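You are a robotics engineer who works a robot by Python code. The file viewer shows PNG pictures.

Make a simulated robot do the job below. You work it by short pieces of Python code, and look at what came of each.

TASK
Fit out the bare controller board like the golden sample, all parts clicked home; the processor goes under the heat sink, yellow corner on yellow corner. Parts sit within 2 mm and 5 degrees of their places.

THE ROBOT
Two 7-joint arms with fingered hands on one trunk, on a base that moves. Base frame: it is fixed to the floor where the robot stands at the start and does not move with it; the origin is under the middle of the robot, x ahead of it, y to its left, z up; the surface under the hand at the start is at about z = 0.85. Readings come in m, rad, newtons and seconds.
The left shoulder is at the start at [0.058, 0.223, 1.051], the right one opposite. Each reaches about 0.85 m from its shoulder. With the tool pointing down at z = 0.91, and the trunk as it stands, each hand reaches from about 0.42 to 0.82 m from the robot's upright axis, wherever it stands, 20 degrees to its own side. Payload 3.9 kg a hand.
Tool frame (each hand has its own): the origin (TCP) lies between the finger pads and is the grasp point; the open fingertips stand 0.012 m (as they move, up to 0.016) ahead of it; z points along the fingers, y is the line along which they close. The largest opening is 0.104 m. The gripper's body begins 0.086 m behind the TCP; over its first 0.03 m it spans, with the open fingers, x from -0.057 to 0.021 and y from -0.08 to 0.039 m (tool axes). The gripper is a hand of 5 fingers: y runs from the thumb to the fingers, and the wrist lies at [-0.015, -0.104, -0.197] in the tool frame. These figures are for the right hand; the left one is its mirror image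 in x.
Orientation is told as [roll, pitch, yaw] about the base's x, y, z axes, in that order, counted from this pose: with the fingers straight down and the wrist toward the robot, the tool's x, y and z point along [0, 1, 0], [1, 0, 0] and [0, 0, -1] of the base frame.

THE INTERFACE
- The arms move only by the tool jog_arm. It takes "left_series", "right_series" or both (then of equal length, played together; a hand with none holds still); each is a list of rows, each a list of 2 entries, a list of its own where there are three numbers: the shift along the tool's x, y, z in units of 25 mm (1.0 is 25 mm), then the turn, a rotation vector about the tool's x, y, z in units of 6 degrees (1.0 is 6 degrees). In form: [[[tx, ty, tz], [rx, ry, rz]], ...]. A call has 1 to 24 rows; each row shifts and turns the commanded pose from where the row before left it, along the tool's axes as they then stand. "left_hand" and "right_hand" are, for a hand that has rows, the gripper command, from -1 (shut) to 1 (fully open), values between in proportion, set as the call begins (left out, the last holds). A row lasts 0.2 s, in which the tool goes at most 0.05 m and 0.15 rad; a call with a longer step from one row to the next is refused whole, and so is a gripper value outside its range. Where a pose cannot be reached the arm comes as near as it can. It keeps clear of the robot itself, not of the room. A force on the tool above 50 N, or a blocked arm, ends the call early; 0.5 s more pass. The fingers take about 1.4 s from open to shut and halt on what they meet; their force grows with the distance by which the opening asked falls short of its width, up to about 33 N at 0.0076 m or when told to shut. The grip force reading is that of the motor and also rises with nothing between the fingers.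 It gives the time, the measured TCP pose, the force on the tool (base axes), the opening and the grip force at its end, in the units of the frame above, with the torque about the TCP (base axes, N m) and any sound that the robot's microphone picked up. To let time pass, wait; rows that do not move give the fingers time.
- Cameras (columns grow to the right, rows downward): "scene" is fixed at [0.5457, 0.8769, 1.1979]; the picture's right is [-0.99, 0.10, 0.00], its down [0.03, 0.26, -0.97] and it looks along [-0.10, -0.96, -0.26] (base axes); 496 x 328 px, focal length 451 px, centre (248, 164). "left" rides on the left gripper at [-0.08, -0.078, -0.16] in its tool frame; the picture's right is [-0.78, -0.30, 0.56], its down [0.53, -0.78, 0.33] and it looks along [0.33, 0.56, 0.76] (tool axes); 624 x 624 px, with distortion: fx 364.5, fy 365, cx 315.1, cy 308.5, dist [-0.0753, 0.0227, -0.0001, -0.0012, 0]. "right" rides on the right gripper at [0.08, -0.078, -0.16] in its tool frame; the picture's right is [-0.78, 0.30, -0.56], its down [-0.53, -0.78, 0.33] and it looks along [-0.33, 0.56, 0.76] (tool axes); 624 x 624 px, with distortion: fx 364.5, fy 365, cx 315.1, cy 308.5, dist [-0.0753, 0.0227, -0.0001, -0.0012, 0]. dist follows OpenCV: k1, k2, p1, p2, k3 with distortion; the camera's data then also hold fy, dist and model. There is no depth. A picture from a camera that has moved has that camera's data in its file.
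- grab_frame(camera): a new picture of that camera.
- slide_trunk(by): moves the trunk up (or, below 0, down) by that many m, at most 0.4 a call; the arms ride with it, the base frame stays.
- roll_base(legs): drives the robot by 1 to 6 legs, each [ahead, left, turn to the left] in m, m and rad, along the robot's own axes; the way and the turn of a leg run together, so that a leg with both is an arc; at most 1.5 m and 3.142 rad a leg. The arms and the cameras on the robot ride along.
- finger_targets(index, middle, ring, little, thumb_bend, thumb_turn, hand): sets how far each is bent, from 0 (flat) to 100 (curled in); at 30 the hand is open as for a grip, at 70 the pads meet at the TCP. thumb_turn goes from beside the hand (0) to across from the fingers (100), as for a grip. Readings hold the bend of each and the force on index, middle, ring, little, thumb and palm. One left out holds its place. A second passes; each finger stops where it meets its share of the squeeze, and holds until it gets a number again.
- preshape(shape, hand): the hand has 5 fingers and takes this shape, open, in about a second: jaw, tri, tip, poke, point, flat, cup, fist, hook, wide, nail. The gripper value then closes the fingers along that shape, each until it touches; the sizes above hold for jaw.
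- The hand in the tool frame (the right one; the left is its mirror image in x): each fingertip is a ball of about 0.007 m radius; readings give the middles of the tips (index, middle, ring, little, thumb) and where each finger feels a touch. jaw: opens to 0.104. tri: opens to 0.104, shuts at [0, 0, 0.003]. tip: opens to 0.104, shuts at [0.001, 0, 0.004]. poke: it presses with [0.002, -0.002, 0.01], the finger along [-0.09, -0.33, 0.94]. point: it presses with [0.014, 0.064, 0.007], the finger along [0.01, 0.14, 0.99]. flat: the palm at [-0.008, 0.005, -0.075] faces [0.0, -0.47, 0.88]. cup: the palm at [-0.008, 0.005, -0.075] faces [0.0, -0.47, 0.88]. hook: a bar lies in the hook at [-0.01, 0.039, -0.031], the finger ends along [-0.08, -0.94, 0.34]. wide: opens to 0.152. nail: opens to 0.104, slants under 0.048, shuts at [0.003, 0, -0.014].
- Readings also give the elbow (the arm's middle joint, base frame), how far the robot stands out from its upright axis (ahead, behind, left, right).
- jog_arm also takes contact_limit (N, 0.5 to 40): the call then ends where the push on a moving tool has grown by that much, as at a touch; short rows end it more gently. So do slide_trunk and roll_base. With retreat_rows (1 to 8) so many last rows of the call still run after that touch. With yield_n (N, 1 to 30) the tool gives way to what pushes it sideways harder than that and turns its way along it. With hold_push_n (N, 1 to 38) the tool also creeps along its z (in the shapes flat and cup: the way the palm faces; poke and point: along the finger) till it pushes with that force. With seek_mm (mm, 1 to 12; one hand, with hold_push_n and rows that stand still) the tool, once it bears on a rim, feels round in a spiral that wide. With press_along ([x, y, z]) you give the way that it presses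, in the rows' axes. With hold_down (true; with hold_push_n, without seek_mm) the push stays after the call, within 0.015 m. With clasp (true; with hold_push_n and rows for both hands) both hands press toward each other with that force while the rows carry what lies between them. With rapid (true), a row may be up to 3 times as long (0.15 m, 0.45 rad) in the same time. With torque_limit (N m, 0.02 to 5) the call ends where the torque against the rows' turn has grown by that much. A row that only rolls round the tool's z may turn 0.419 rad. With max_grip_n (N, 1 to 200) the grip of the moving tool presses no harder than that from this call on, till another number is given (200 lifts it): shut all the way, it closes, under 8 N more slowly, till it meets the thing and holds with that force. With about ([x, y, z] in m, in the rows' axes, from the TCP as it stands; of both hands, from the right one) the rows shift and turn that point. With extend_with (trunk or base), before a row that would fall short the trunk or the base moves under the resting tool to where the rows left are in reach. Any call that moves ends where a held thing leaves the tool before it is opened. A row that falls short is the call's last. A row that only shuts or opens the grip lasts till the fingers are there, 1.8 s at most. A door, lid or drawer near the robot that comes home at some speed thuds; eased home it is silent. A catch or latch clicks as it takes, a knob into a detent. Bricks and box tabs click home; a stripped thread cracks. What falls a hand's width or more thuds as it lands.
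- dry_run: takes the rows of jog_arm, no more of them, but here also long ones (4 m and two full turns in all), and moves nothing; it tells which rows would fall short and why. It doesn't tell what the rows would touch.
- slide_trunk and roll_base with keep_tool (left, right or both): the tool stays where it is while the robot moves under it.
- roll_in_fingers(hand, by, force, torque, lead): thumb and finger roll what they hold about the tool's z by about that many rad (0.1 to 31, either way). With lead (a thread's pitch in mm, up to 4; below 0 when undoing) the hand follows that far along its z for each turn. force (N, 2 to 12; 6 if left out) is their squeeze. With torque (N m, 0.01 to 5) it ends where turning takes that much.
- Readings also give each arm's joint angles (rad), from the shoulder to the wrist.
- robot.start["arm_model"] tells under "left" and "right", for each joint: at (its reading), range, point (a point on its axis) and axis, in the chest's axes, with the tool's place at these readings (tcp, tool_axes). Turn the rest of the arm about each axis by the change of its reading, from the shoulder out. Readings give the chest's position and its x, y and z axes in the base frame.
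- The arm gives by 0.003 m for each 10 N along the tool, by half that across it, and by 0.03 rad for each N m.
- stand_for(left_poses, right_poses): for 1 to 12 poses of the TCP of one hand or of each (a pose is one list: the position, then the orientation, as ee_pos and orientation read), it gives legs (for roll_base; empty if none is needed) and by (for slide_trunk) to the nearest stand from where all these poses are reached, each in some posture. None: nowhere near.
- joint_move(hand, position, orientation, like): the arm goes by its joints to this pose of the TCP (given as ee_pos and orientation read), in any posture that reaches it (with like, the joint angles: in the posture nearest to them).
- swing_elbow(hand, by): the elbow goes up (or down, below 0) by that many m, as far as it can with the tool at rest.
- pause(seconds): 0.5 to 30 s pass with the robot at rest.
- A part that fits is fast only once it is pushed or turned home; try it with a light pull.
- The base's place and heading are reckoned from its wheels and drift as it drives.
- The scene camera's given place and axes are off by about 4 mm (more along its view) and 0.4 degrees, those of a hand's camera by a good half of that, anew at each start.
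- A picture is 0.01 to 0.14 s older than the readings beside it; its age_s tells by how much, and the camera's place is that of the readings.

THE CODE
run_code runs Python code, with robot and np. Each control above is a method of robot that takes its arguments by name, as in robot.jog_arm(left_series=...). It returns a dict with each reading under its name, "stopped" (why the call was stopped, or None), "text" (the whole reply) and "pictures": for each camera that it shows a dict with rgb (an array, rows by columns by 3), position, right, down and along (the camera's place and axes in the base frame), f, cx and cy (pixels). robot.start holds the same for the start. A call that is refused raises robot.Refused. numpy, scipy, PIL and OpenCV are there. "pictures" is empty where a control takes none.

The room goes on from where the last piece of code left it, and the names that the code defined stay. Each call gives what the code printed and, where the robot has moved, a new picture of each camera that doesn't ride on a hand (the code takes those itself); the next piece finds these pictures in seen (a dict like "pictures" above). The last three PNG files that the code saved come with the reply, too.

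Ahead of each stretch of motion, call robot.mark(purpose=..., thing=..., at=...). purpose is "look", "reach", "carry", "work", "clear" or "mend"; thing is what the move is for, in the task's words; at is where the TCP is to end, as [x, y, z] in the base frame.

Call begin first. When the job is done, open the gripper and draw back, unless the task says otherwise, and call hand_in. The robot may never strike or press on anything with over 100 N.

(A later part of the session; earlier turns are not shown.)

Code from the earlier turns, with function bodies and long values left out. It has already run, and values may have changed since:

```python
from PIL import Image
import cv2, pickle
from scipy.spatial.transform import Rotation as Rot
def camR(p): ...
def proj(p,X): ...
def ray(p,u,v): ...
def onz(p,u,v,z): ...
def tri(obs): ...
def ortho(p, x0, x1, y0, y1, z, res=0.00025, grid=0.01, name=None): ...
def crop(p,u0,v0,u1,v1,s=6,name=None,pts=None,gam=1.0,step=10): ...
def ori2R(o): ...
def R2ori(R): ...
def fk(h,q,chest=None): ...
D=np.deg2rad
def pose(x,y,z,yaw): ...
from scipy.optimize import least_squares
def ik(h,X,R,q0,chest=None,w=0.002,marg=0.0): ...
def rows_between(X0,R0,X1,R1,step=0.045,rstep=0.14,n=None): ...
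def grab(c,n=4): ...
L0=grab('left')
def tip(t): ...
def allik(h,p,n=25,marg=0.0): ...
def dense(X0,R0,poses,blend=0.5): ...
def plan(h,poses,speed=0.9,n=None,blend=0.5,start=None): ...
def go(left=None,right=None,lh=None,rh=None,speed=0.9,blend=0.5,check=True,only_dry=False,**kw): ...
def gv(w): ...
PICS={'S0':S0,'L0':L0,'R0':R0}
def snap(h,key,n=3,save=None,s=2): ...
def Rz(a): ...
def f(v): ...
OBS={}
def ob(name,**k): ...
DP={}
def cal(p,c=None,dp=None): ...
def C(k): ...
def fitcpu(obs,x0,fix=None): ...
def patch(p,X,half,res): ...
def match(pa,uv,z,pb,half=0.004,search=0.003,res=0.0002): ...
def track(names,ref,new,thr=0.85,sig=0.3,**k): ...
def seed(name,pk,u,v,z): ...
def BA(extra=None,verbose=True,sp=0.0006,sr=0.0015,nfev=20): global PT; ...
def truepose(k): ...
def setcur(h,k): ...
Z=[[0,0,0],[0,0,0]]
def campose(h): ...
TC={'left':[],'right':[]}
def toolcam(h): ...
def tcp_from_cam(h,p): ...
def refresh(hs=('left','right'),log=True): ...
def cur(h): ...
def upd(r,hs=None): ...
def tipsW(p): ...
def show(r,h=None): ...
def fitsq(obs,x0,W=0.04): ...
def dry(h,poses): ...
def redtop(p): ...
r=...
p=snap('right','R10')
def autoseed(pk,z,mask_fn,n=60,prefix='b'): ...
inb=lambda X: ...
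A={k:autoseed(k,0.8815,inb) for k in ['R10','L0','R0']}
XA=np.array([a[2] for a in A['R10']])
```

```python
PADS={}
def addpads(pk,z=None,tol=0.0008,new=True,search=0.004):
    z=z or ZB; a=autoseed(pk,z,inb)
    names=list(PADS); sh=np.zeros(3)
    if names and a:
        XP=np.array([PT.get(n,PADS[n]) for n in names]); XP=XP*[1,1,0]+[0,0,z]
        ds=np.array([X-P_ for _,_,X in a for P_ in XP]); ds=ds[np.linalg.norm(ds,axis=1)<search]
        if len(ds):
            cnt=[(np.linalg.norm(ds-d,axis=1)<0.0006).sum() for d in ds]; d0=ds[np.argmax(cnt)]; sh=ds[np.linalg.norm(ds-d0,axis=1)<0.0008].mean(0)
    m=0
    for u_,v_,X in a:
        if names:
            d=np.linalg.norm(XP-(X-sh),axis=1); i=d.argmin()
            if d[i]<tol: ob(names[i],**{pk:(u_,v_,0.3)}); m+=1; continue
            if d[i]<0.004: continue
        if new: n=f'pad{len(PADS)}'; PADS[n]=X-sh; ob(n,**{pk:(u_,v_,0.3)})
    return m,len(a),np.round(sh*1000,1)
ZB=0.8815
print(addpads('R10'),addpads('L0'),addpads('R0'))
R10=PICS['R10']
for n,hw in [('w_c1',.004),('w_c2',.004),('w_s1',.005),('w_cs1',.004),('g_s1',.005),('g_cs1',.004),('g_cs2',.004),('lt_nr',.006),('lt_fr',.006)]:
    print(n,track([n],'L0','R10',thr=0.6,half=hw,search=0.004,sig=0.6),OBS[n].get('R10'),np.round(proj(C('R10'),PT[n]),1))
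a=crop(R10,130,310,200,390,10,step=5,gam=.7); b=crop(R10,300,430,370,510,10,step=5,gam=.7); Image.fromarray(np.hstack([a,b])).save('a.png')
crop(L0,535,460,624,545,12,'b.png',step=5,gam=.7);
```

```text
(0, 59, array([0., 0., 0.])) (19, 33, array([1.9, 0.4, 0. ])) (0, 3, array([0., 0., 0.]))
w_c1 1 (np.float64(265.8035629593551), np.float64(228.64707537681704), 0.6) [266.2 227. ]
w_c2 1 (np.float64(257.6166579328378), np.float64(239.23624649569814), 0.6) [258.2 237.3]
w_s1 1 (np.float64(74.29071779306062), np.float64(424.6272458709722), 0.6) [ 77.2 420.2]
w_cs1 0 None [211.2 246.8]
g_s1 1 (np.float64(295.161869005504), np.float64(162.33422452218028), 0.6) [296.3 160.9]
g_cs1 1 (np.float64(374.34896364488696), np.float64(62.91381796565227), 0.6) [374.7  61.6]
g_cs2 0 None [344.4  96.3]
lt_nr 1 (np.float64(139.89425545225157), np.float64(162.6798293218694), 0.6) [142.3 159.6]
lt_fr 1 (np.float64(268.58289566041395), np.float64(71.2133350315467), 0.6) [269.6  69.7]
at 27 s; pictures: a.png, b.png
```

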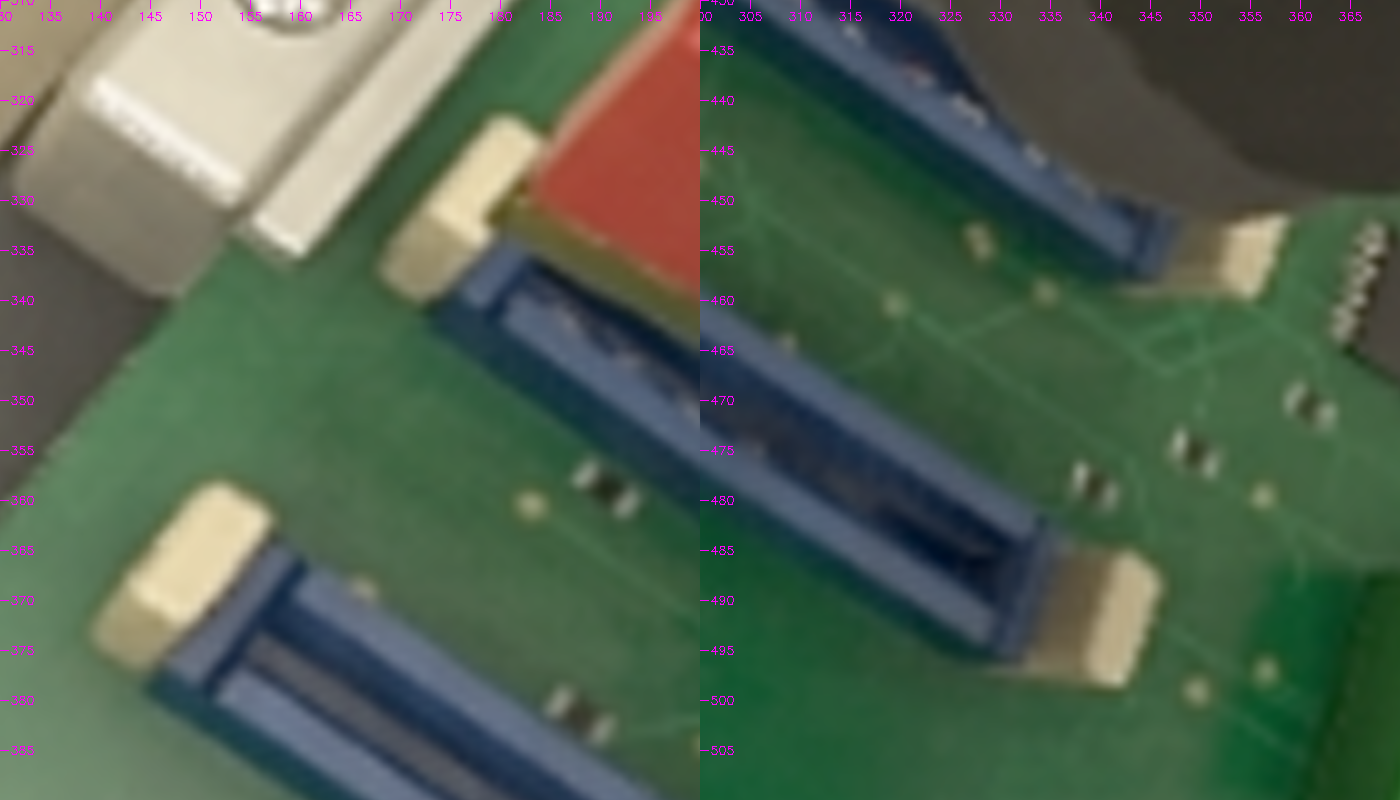

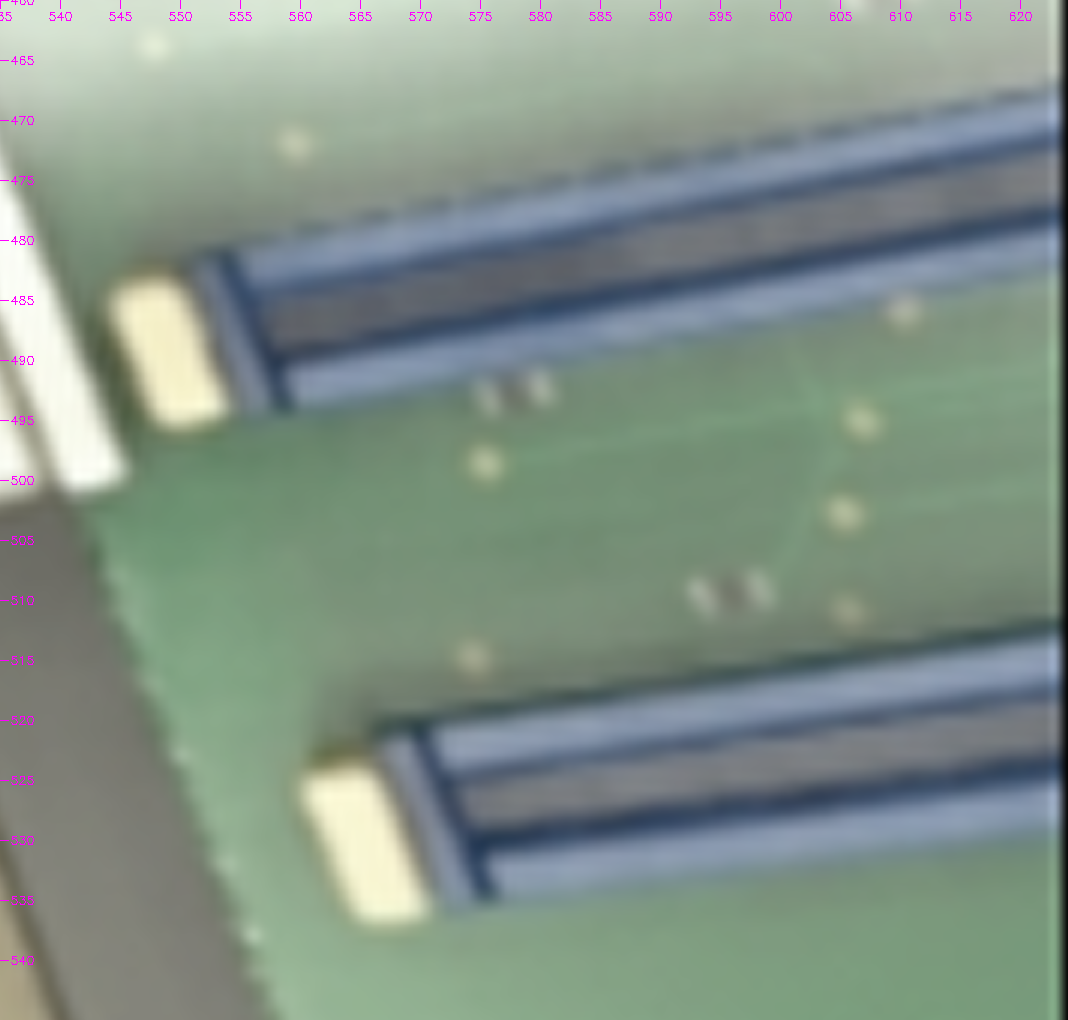

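```python
ob('latBl',R10=(150.2,365.0),L0=(565.5,530.3),S0=(307.7,206.0,.6)); ob('endBl',R10=(155.3,372.3),L0=(573.1,527.9))
ob('latBr',R10=(342.4,492.0),S0=(303.8,183,.7))
ob('w_s2',R10=(381.2,597.0),S0=(318.5,184.6)); ob('w_stL',R10=(267.3,267.6,.7)); ob('w_cs2',R10=(159.2,307),L0=(523.3,483.4)); ob('w_cs4',R10=(431.6,501.7,.6),R0=(26.8,484.5,.6)); ob('g_c1',R10=(414.6,50.8,.7)); ob('g_k1',R10=(416.6,71.4,.7))
ob('g_ch3',R10=(463.5,228.7,.7)); ob('g_k2',R10=(469.5,135.3,.7)); ob('g_lB',R10=(413.5,186.5,1))
def flat(X,Q):
    z=np.array([X[n][2] for n in X if n.startswith('pad')]); return (z-z.mean())/0.0002
sd=BA(extra=flat,sp=0.0003,sr=0.0006)
print({k:np.round(d*1000,1) for k,d in DP.items()})
ZB=np.mean([PT[n][2] for n in PT if n.startswith('pad')]); print('ZB',ZB)
for n in PT:
    if n[:2] in('w_','la','en','lt'): print(n,np.round(PT[n]*1000,1),np.round(sd[n]*1000,1))
```

```text
left [-0.8  1.2 -4.5  1.3 -0.5  1.1] +- [0.6 0.7 0.7 2.2 2.2 1.3]
right [-0.5 -1.9  1.   0.2 -0.7  3.9] +- [0.4 0.4 0.5 1.3 1.3 1.2]
scene [ 4.5  0.6  0.9  4.  -4.5 -2.6] +- [1.6 1.6 2.  1.7 1.6 2.7]
rms 0.596326055416184
  big g_lB {'L0': array([-0.1,  0.5]), 'R0': array([ 0.3, -0.3]), 'S0': array([-0.1, -0.3]), 'R10': array([3.4, 1.6])}
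  big rt_r2a {'R1': array([ 0.2, -0.3]), 'R2': array([-0., -0.]), 'R0': array([0.5, 0.2]), 'R4': array([-0.1,  0.3]), 'R3': array([0.1, 0. ]), 'R5': array([-0.3,  1.6])}
{'L0': array([ 0.2, -0.2,  0.4, -0.3, -0.8, -0.2]), 'R0': array([-0.2, -0.2, -0. , -0.1,  0.4, -0.3]), 'R1': array([-0.3, -0.1,  0.3,  0.1, -0. , -0.5]), 'R2': array([-0.3,  0. , -0.6, -0.1,  0.7,  0.5]), 'L1': array([-0.4,  0.2, -0.4,  0.3,  0.9,  0.2]), 'R3': array([ 0.4,  0.6,  0.1,  0.3, -0.2,  0.5]), 'R4': array([-0. , -1.2,  0.2, -0.9, -0.2, -0.5]), 'R5': array([ 0.1,  0.2, -0.2,  0.2, -0.2,  0. ]), 'R10': array([ 0.4,  0.1,  0. ,  0.1, -0.4,  0.2])}
ZB 0.8812546891598634
lt_fr [709.3 127.1 852.8] [1.  0.6 1.1]
lt_nr [493.  165.1 852.2] [0.6 0.5 1.1]
w_s1 [304.8 107.  861.8] [0.5 0.4 1.1]
w_c1 [472.4  61.4 892.1] [0.6 0.4 0.9]
w_c2 [459.4  63.7 892.3] [0.5 0.4 0.9]
w_c3 [450.3 -54.6 891.8] [0.6 0.5 1. ]
w_stL [432.2  53.  906.2] [0.5 0.4 0.9]
w_cs1 [435.   89.3 885.2] [0.6 0.5 1.3]
latBl [343.   88.6 894.8] [0.5 0.4 1. ]
endBl [342.1  83.8 888.7] [0.5 0.4 1.1]
latBr [318.  -55.9 893.7] [0.5 1.7 2.2]
w_s2 [ 262.1 -135.5  862.1] [0.6 2.1 2. ]
w_cs2 [379.4  99.1 885.4] [0.5 0.4 1.1]
w_cs4 [ 335.3 -151.3  887.1] [0.5 0.6 1. ]
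at 27 s; pictures: none, as the robot has not moved
```

```python
OBS['g_lB'].pop('R10')
YB=D(-10.0); RB=Rz(YB); OB=np.array([0.385,-0.03,0.0])
def b2w(a,b,z): return OB+RB@np.array([a,b,z])
def w2b(X): return RB.T@(np.asarray(X)-OB)
def orthob(p,a0,a1,b0,b1,z,res=0.0001,grid=0.005,name=None,gam=0.7,pts=None):
    xs=np.arange(a1,a0,-res); ys=np.arange(b1,b0,-res)
    X=np.stack(np.broadcast_arrays(xs[:,None],ys[None,:],z),-1)@RB.T+OB
    uv=proj(p,X).astype(np.float32)
    rgb=(255*(p['rgb']/255.)**gam).astype(np.uint8)
    im=np.ascontiguousarray(cv2.remap(rgb,uv[...,0],uv[...,1],cv2.INTER_CUBIC))
    for x in np.arange(np.ceil(a0/grid)*grid,a1,grid):
        r=int(round((a1-x)/res)); cv2.line(im,(0,r),(10,r),(255,0,255),1); cv2.putText(im,f'{x*1000:.0f}',(12,r+4),0,0.4,(255,0,255),1)
        for y in np.arange(np.ceil(b0/grid)*grid,b1,grid): cv2.circle(im,(int(round((b1-y)/res)),r),1,(255,0,255),-1)
    for y in np.arange(np.ceil(b0/grid)*grid,b1,grid):
        c=int(round((b1-y)/res)); cv2.line(im,(c,0),(c,10),(255,0,255),1); cv2.putText(im,f'{y*1000:.0f}',(c-12,22),0,0.4,(255,0,255),1)
    if pts is not None:
        for q in pts: cv2.drawMarker(im,(int(round((b1-q[1])/res)),int(round((a1-q[0])/res))),(0,255,255),cv2.MARKER_CROSS,7,1)
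    if name: Image.fromarray(im).save(name)
    return im
c=C('R10')
for n,(u_,v_,z) in dict(pcb_fl=(255.5,213.5,ZB),pcb_nl=(102.8,395.8,ZB),pcb_nr=(404.3,574.7,ZB),Bl=(155.3,372.3,.8887),Br=(332.2,488.5,.8887),keyB=(269.3,448.8,.8887),latBr=(342.4,492,.8945)).items(): print(n,np.round(w2b(onz(c,u_,v_,z))*1000,1))
print('latBl',w2b(PT['latBl']),'latAl',w2b(onz(C('L0'),549.1,489.3,PT['latBl'][2])))
a=orthob(c,-0.072,-0.022,-0.045,0.115,0.8887,0.00011); b=orthob(C('L0'),-0.072,-0.022,-0.045,0.115,0.8887,0.00011); Image.fromarray(np.vstack([a,b])).save('a.png')
```

```text
pcb_fl [ 85.1 118.3 881.3]
pcb_nl [-85.6 118.7 881.3]
pcb_nr [ -84.5 -122.8  881.3]
Bl [-62.  104.7 888.7]
Br [-61.7 -32.  888.7]
keyB [-62.2  21.9 888.7]
latBr [-61.7 -36.5 894.5]
latBl [-0.062   0.1095  0.8948] latAl [-0.0349  0.1095  0.8948]
at 27 s; pictures: a.png
```

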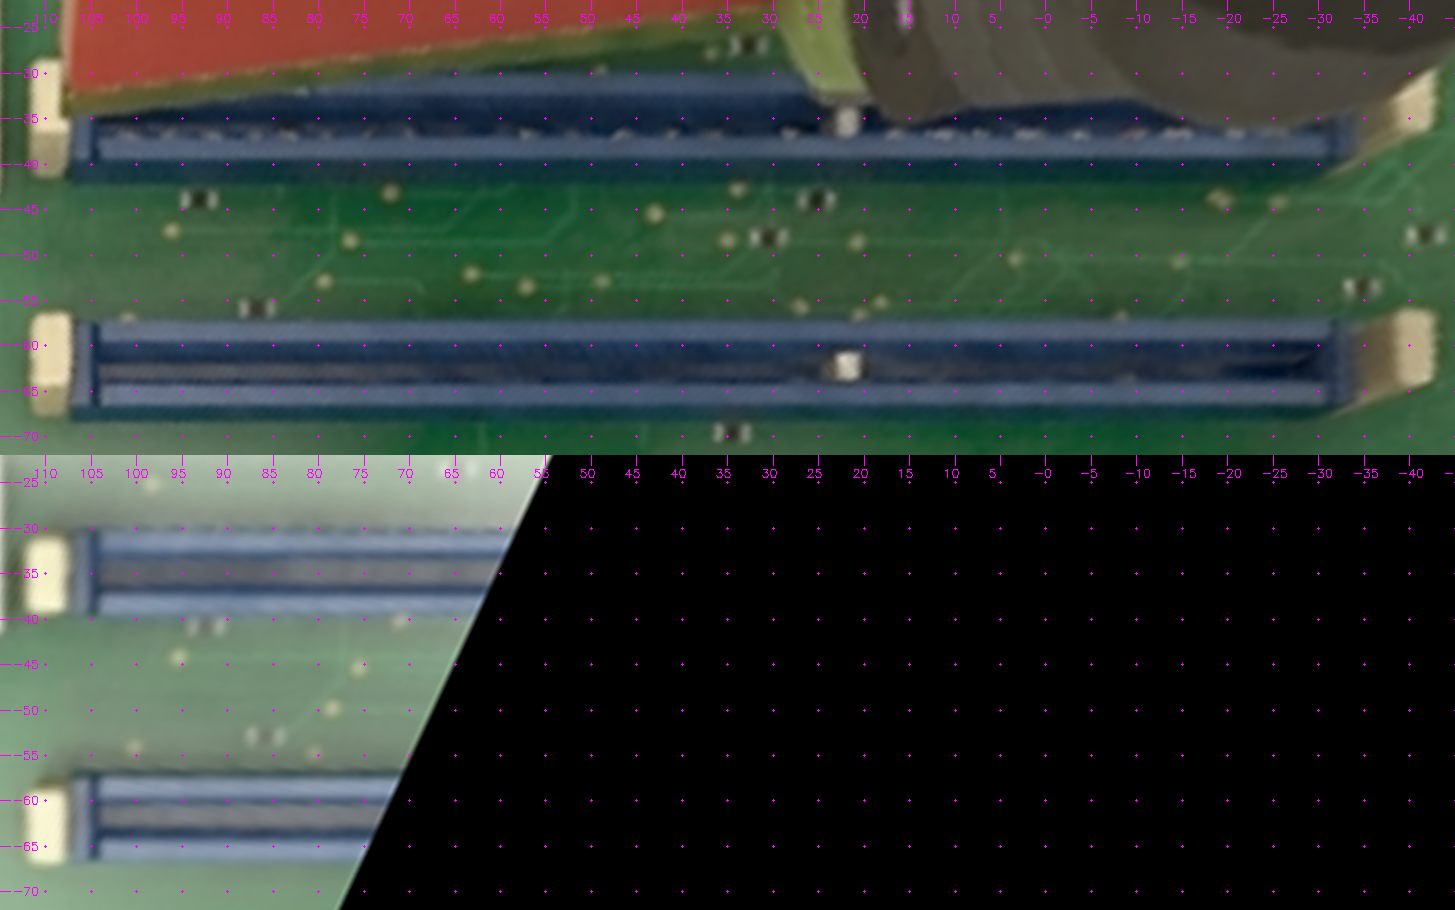

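```python
from scipy.ndimage import map_coordinates
def edgepts(p,segs,n=12,rad=2.5,thr=4):
    im=p['rgb'].astype(np.float32); out=[]
    s=np.arange(-rad-1,rad+1.01,0.25)
    for si,(A_,B_) in enumerate(segs):
        L=np.linalg.norm(proj(p,A_)-proj(p,B_)); m=int(np.clip(L/3,2,n))
        for t in (np.arange(m)+0.5)/m:
            X=A_+(B_-A_)*t; q=proj(p,X); d=proj(p,X+(B_-A_)*0.01)-q; d/=np.linalg.norm(d); nn=np.array([-d[1],d[0]])
            pr=0
            for o in (-1,0,1):
                xy=q[None]+s[:,None]*nn+o*d
                pr=pr+np.stack([map_coordinates(im[...,c_],[xy[:,1],xy[:,0]],order=1) for c_ in range(3)],1)/3
            g=np.linalg.norm(pr[4:]-pr[:-4],axis=1); ss=s[2:-2]
            w=g*np.exp(-0.5*(ss/(rad*1.2))**2); i=w.argmax()
            if g[i]<thr or i in(0,len(g)-1): continue
            lo,hi=max(0,i-3),min(len(g),i+4); ww=np.maximum(g[lo:hi]-0.6*g[i],0)
            out.append((si,t,q+nn*(ww@ss[lo:hi])/ww.sum(),nn))
    return out
def edgefit(views,x0,prior,rads=(3,2,1.5),sig=0.4):
    # views: list of (pic, fn(x)->segs)
    x=np.array(x0,float)
    for rad in rads:
        Es=[edgepts(p,fn(x),rad=rad) for p,fn in views]
        def f(x):
            res=[]
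            for (p,fn),e in zip(views,Es):
                S=np.array(fn(x)); si=[a[0] for a in e]; t=np.array([a[1] for a in e])[:,None]
                q=proj(p,S[si,0]+(S[si,1]-S[si,0])*t)
                res.append(np.sum((q-np.array([a[2] for a in e]))*np.array([a[3] for a in e]),1)/sig)
            return np.concatenate(res+[np.asarray(prior(x),float)])
        s=least_squares(f,x,x_scale=0.001,loss='soft_l1'); x=s.x
    sd=np.sqrt(np.diag(np.linalg.pinv(s.jac.T@s.jac)))
    return x,sd,np.sqrt(np.mean(s.fun**2))
def drawsegs(p,segs,box,s,name=None,gam=0.7):
    im=crop(p,*box,s,gam=gam)
    for A_,B_ in segs:
        q=(proj(p,A_+(B_-A_)*np.linspace(0,1,12)[:,None])-box[:2])*s
        cv2.polylines(im,[np.round(q*8).astype(np.int32)],False,(0,255,255),1,cv2.LINE_AA,3)
    if name: Image.fromarray(im).save(name)
    return im
def toolpose(k):
    p=PICS[k]; X,R=tcp_from_cam(p['cam'],p); d=DP.get(k,np.zeros(6)); Q=Rot.from_rotvec(d[3:]).as_matrix()
    return p['position']+d[:3]+Q@(X-p['position']),Q@R
def inhand(k,x):
    X,R=toolpose(k); return X+R@x[:3],R@Rot.from_rotvec(x[3:6]).as_matrix()
RD=dict(L=0.0665,t=0.0028,h=0.024,H=0.031,tt=0.0009,lab=-0.0097)
def ramsegs(k,x,d=None,label=True):
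    d=d or RD; O,R=inhand(k,x); L,t,h,H,tt,lab=[d[n] for n in('L','t','h','H','tt','lab')]
    S=[((L-.002,t,0),(0.018,t,0)),((L-.002,-t,0),(0.012,-t,0)),((L-.002,-t,h),(0.012,-t,h)),((L-.003,-tt,H),(0.02,-tt,H)),((L,-t,0.002),(L,-t,h-0.001)),((L,t,0.002),(L,t,0.012)),((L,t*.7,0),(L,-t*.7,0))]
    if label: S+=[((lab,t*.8,0),(lab,-t*.3,0)),((0.0,t,0),(lab+.002,t,0))]
    return [(O+R@np.array(a),O+R@np.array(b)) for a,b in S]
# start from points
def fpts(x):
    O,R=inhand('R10',x); L,t,h,H=0.0665,0.0028,x[6],x[7]
    P_=np.array([(L,t,0),(L,-t,0),(L,-t,h),(L,-.0009,H),(-.0097,t,0),(0.012,-t,h)])@R.T+O
    r_=(proj(C('R10'),P_)-np.array([(204.3,304.8),(199.3,313.5),(183.1,329.7),(178.6,331.5),(329.5,379.3),(283,386)]))
    r_[5]=r_[5]@np.array([-.49,.87])*np.array([1,0])
    return np.r_[r_.ravel()/0.5,(x[0]+0.0003)/0.0007,(x[2]+0.0058)/0.0007,(x[1]+np.array(Rot.from_rotvec(x[3:6]).apply([0,0,0.009]))[1]+0.0003)/0.0005,(x[6]-.024)/.001,x[3:6]/0.1]
s=least_squares(fpts,[0,0,-0.006,0,0,0,0.024,0.03],x_scale=0.001); print(np.round(s.x[:3]*1000,1),np.rad2deg(s.x[3:6]),s.x[6:],np.round(s.fun,1))
RD['h'],RD['H']=s.x[6:]
drawsegs(C('R10'),ramsegs('R10',s.x[:6]),(165,290,345,410),8,'a.png'); xr=s.x[:6]
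print(toolcam('right')[0],len(TC['right']))
```

```text
[-0.4  1.3 -5.3] [ 3.2045  2.0276 -1.9222] [0.0224 0.0307] [ 0.1 -1.3 -0.3  0.8 -1.3 -0.3  0.2  0.2  1.2  1.3  0.1  0.  -0.1  0.7  2.2 -1.6  0.6  0.4 -0.3]
[ 0.0802 -0.0775 -0.1602] 11
at 27 s; pictures: a.png
```

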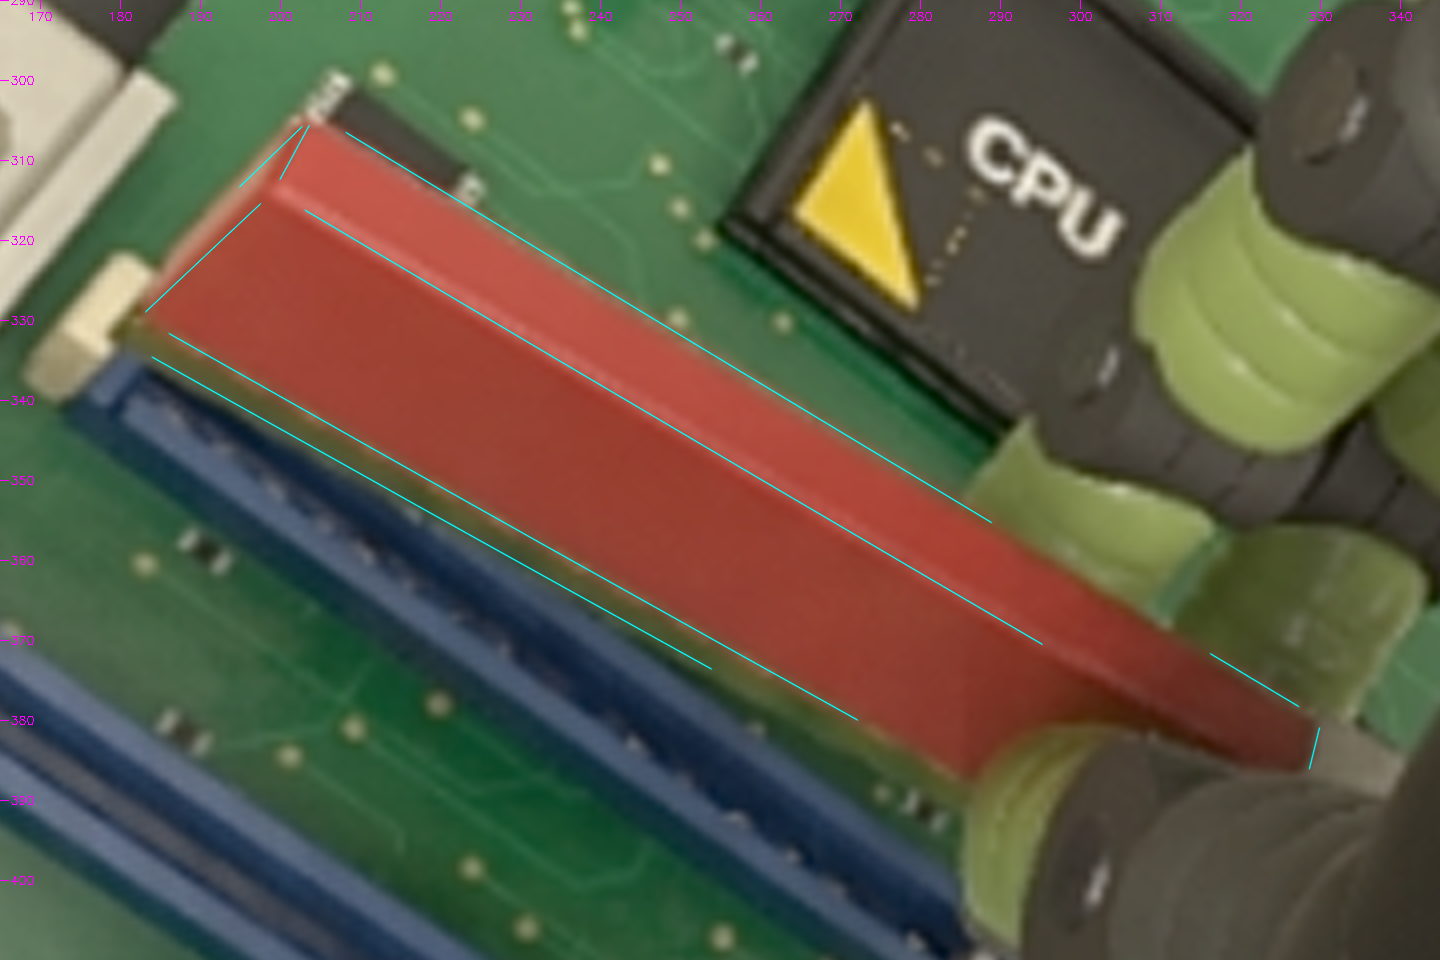

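```python
def boxsegs(O,R,L,t,h,which):
    S={'tp':((L-.003,t,0),(-L+.003,t,0)),'tm':((L-.003,-t,0),(-L+.003,-t,0))}
    return S
def seg_tray(pk):
    def fn(x):
        O=x[:3]; R=Rz(x[3])@Rot.from_euler('x',x[4]).as_matrix(); L,t,h=x[5:8]
        S={'R5':[((L-.002,t,0),(0.0,t,0)),((L-.002,-t,0),(0.0,-t,0)),((L-.002,t,-h),(0.005,t,-h)),((L,t,-.002),(L,t,-h+.002)),((L,-t,-.002),(L,-t,-h+.008))],
           'R1':[((L-.002,t,0),(0,t,0)),((-.03,t,0),(-L+.002,t,0)),((L-.002,-t,0),(0,-t,0)),((-.03,-t,0),(-L+.002,-t,0)),((L-.002,-t,-h),(0,-t,-h)),((-.03,-t,-h),(-L+.002,-t,-h)),((L,t*.6,0),(L,-t*.6,0)),((-L,t,-.002),(-L,t,-h+.002)),((L,-t,-.002),(L,-t,-h+.002))],
           'R4':[((L-.002,-t,0),(0,-t,0)),((-.03,-t,0),(-L+.002,-t,0)),((L-.002,t,-h),(0,t,-h)),((-.03,t,-h),(-L+.002,t,-h)),((L,t*.6,0),(L,-t*.6,0)),((-L,t*.6,-h),(-L,-t*.6,-h)),((-L,-t,-.002),(-L,-t,-h+.002))]}[pk]
        return [(O+R@np.array(a),O+R@np.array(b)) for a,b in S]
    return fn
x,sd_,rms=edgefit([(C(k),seg_tray(k)) for k in ['R5','R1','R4']],[0.5814,-0.3142,0.887,D(-10),0,0.0665,0.0028,0.023],lambda x:[x[4]/0.05])
print(np.round(x*1000,1),np.round(sd_*1000,2),rms)
drawsegs(C('R5'),seg_tray('R5')(x),(165,290,345,410),6,'b.png')
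S4=snap('scene','S4',8)
def scenesegs(k,x,d=None):
    d=d or RD; O,R=inhand(k,x); L,t,h,H,tt=[d[n] for n in('L','t','h','H','tt')]
    return [(O+R@np.array(a),O+R@np.array(b)) for a,b in [((L,t,0.002),(L,t,h-.002)),((L,-t,0.002),(L,-t,h-.002)),((L,-t,0),(0,-t,0)),((L,t,h),(0.0,t,h)),((L,0,H),(L,0,h)),((0,t,0),(-L,t,0))]]
drawsegs(C('S4'),scenesegs('R10',xr),(275,155,320,215),18,'c.png');
crop(C('S4'),275,155,320,215,18,'a.png',gam=.7,step=5);
```

```text
[ 581.4 -314.5  887.6 -173.6   -1.4   66.3    2.7   23. ] [0.07 0.03 0.08 0.52 1.97 0.07 0.02 0.17] 0.7122955118825245
at 27 s; pictures: b.png, c.png, a.png
```

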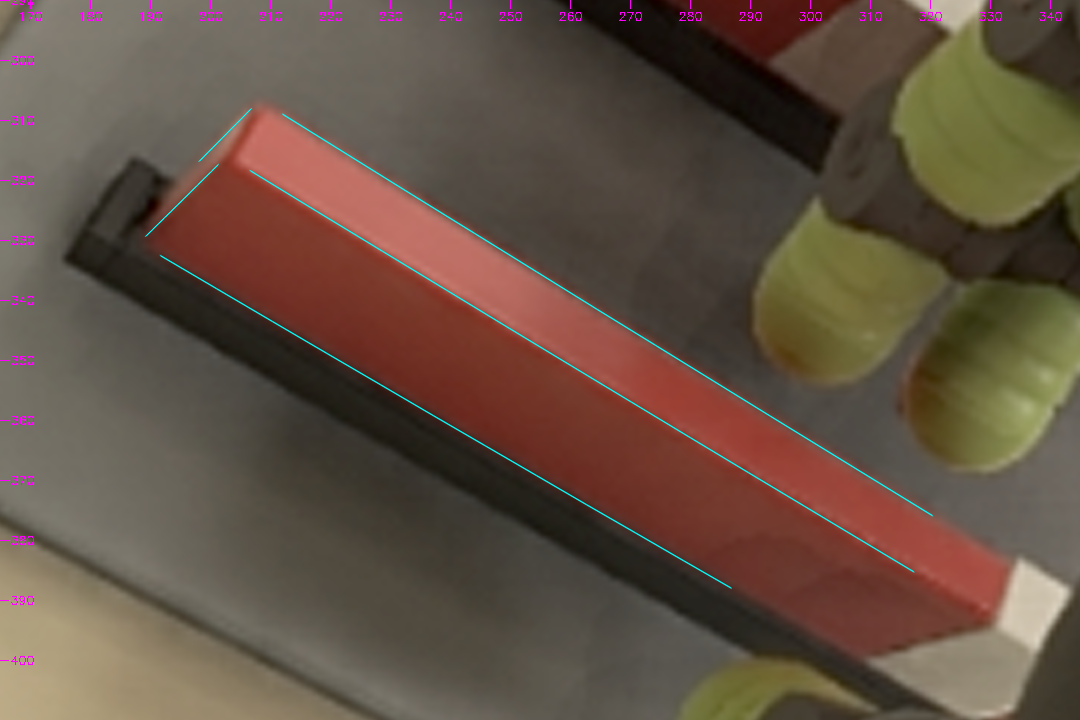

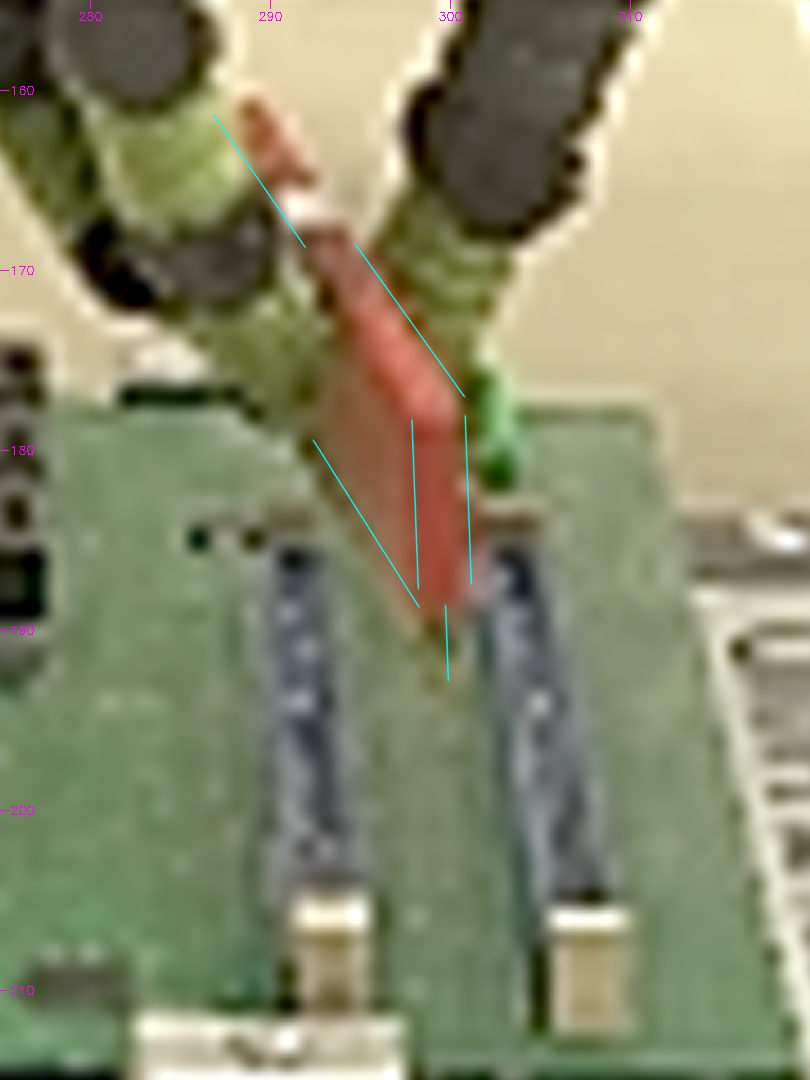

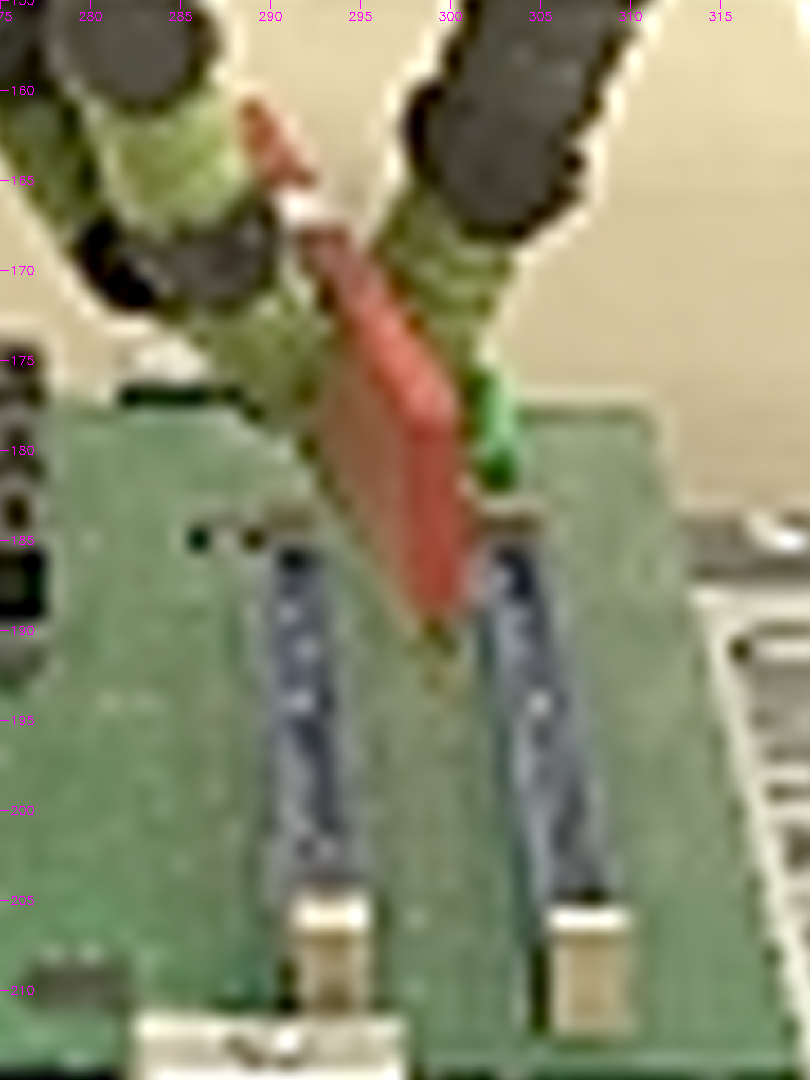

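```python
RD.update(L=0.0664,t=0.0027,h=0.023,H=0.0315)
def ramprior(x,z0=-0.0055): return np.r_[(x[0]+0.0003)/0.001,(x[2]-z0)/0.001,(x[1]+np.array(Rot.from_rotvec(x[3:6]).apply([0,0,0.009]))[1]+0.0003)/0.0006,x[3:6]/0.05]
def ramscene(k,sk,x,pts):
    O,R=inhand(k,x); return ((proj(C(sk),np.array([a for a,b in pts])@R.T+O)-np.array([b for a,b in pts]))/0.3).ravel()
sp=[((0.0664,0,0),(298.9,178.3)),((0.0664,0,0.023),(299.3,189.3)),((-0.0664,0,0),(288.9,160.6))]
xr,sd_,rms=edgefit([(C('R10'),lambda x:ramsegs('R10',x))],xr,lambda x:np.r_[ramprior(x),ramscene('R10','S4',x,sp)],sig=0.8)
print(np.round(xr[:3]*1000,1),np.rad2deg(xr[3:]),np.round(sd_*1000,1),rms,ramscene('R10','S4',xr,sp)*0.3)
O,R=inhand('R10',xr)
for sx in(1,-1): print(np.round(w2b(O+R@np.array([sx*RD['L'],0,RD['H']]))*1000,1))
drawsegs(C('R10'),ramsegs('R10',xr),(165,290,345,410),8,'a.png')
def aim(k,x,ref,target,Rt):
    # tool pose (in the frame of cur()) that puts the held part's point ref on target with part axes Rt
    Rp=Rot.from_rotvec(x[3:6]).as_matrix(); Rtool=Rt@Rp.T; X=target-Rtool@(x[:3]+Rp@np.array(ref))
    Xt,Rtp=toolpose(k); Xn,Rn=tcp_from_cam(PICS[k]['cam'],PICS[k])
    return list(X+Xn-Xt)+list(R2ori(Rn@Rtp.T@Rtool))
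tg=aim('R10',xr,[0,0,RD['H']],b2w(-0.035,0.0363,0.8887+0.004),ori2R([0,0,YB])); print(np.round(tg[:3],4),np.rad2deg(tg[3:]))
```

```text
[ 0.3  0.8 -5.7] [ 3.5308  0.5048 -1.0456] [0.1 0.2 0.4 5.7 7.4 4.3] 0.6127933659782484 [ 0.1612 -0.3422  0.2145  0.3273 -0.0612 -0.2842]
[-46.  109.6 918.2]
[-29.5 -22.2 917.3]
[0.3558 0.0114 0.9184] [ -0.4839  -3.5158 -11.0426]
at 27 s; pictures: a.png
```

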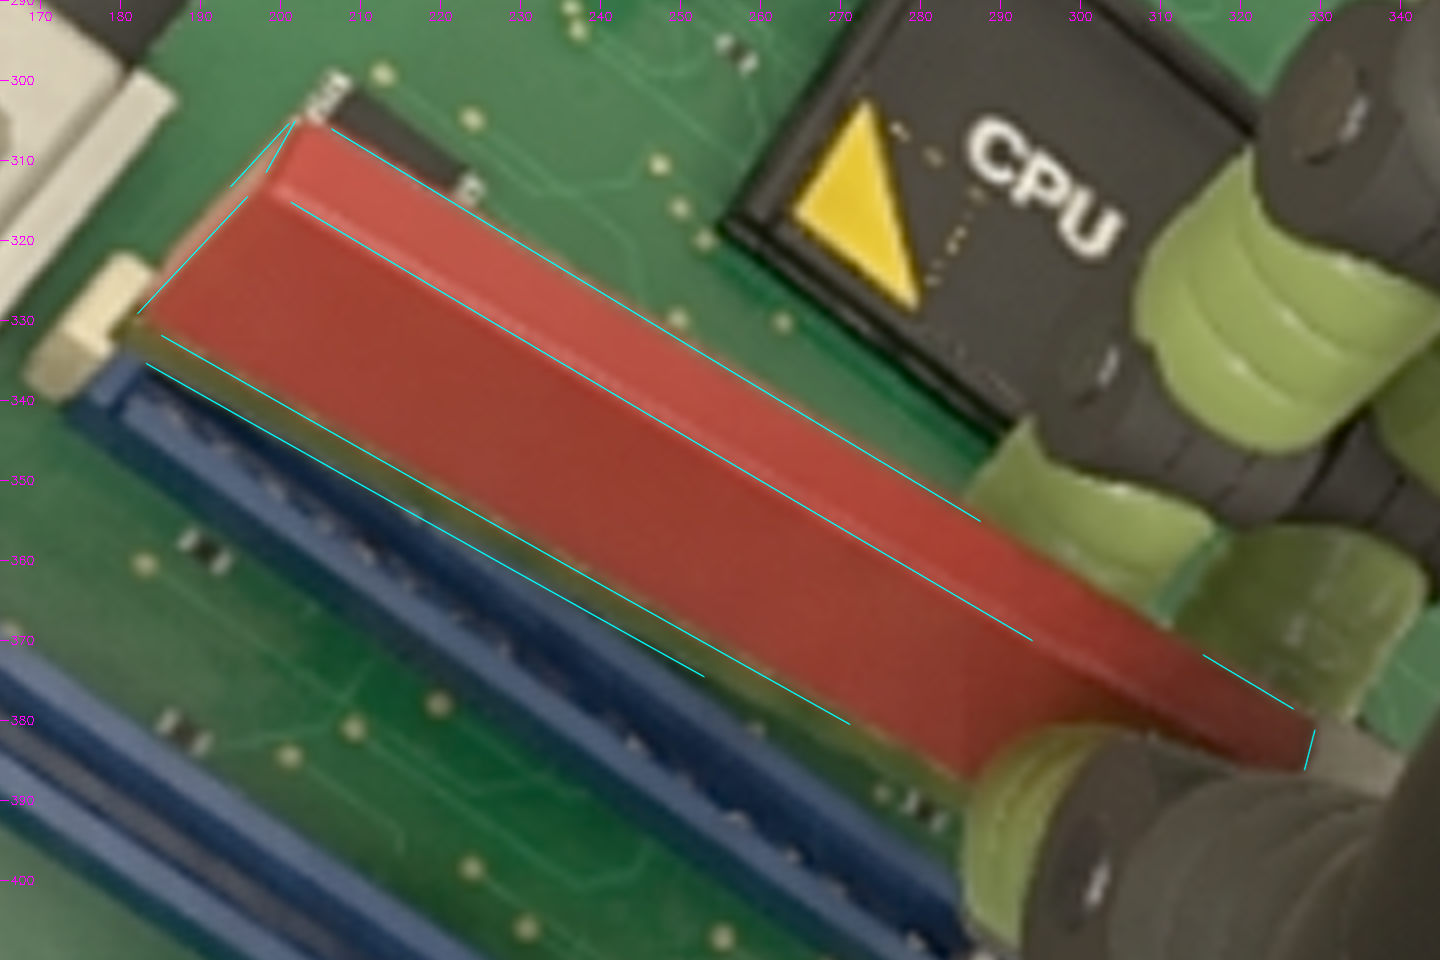

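```python
def padmap():
    M={}
    for n in PADS:
        if n in PT: M[n]=PT[n].copy()
        else:
            k,o=list(OBS[n].items())[0]; M[n]=onz(C(k),o[0],o[1],ZB)
    return M
PM=padmap()
def loc(k,search=0.004,verbose=True):
    DP[k]=np.zeros(6); a=autoseed(k,ZB,inb); names=list(PM); XP=np.array([PM[n] for n in names])
    ds=np.array([X-P_ for _,_,X in a for P_ in XP]); ds=ds[np.linalg.norm(ds[:,:2],axis=1)<search]
    if len(ds)<3: print('loc failed'); return
    cnt=[(np.linalg.norm(ds-d,axis=1)<0.0007).sum() for d in ds]; d0=ds[np.argmax(cnt)]; sh=ds[np.linalg.norm(ds-d0,axis=1)<0.0009].mean(0)
    m=[]
    for u_,v_,X in a:
        d=np.linalg.norm((XP-(X-sh))[:,:2],axis=1); i=d.argmin()
        if d[i]<0.001: m.append((i,u_,v_))
    m=np.array(m); I=m[:,0].astype(int)
    f=lambda d:np.r_[((proj(cal(PICS[k],dp=d),XP[I])-m[:,1:])/0.4).ravel(),d/np.array([.0006]*3+[.001]*3)]
    s=least_squares(f,np.zeros(6),x_scale=0.001,loss='soft_l1'); DP[k]=s.x
    for i,u_,v_ in m: ob(names[int(i)],**{k:(u_,v_,0.3)})
    if verbose: print('loc',k,len(m),'of',len(a),'shift',np.round(sh*1000,1),'dp',np.round(s.x*1000,1),'rms px',round(0.4*np.sqrt(np.mean(s.fun[:-6]**2)),2))
mid=list(tg); mid[2]+=0.012
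r=go(right=[mid,tg],speed=0.25); print(r['right_fingertips'])
snap('right','R11'); snap('scene','S5',8); loc('R11')
slotA=[(b2w(-0.035+d,0.1047,0.8887),b2w(-0.035+d,-0.032,0.8887)) for d in (0.0025,-0.0025)]
drawsegs(C('R11'),ramsegs('R11',xr),(165,290,345,410),8,'a.png')
drawsegs(C('S5'),scenesegs('R11',xr),(275,165,320,215),18,'b.png');
```

```text
stopped: None t 29.1
right pos [359.4  10.  918.9] ori [ -0.39  -3.77 -11.14] F [-0.1, -0.2, 0.1] M [-0.02, 0.01, -0.03] w 0.0012 gf 10.6 ff [5.0, 4.9, 0.0, 0.0, 9.7, 0.0]
   right_touch : [[0.0088, 0.0017, 0.0035], [-0.0091, 0.0034, 0.0037], None, None, [-0.0003, -0.0039, 0.0038]]
[[0.0089, 0.0079, 0.0039], [-0.0089, 0.0077, 0.004], [-0.0253, -0.0046, -0.0663], [-0.0363, -0.006, -0.0707], [0.0001, -0.0092, 0.0028]]
loc R11 40 of 67 shift [ 1.9 -0.8  0. ] dp [-2.   0.9  0.4  0.2  0.3 -0.2] rms px 0.21
at 29 s; pictures: scene, a.png, b.png
```

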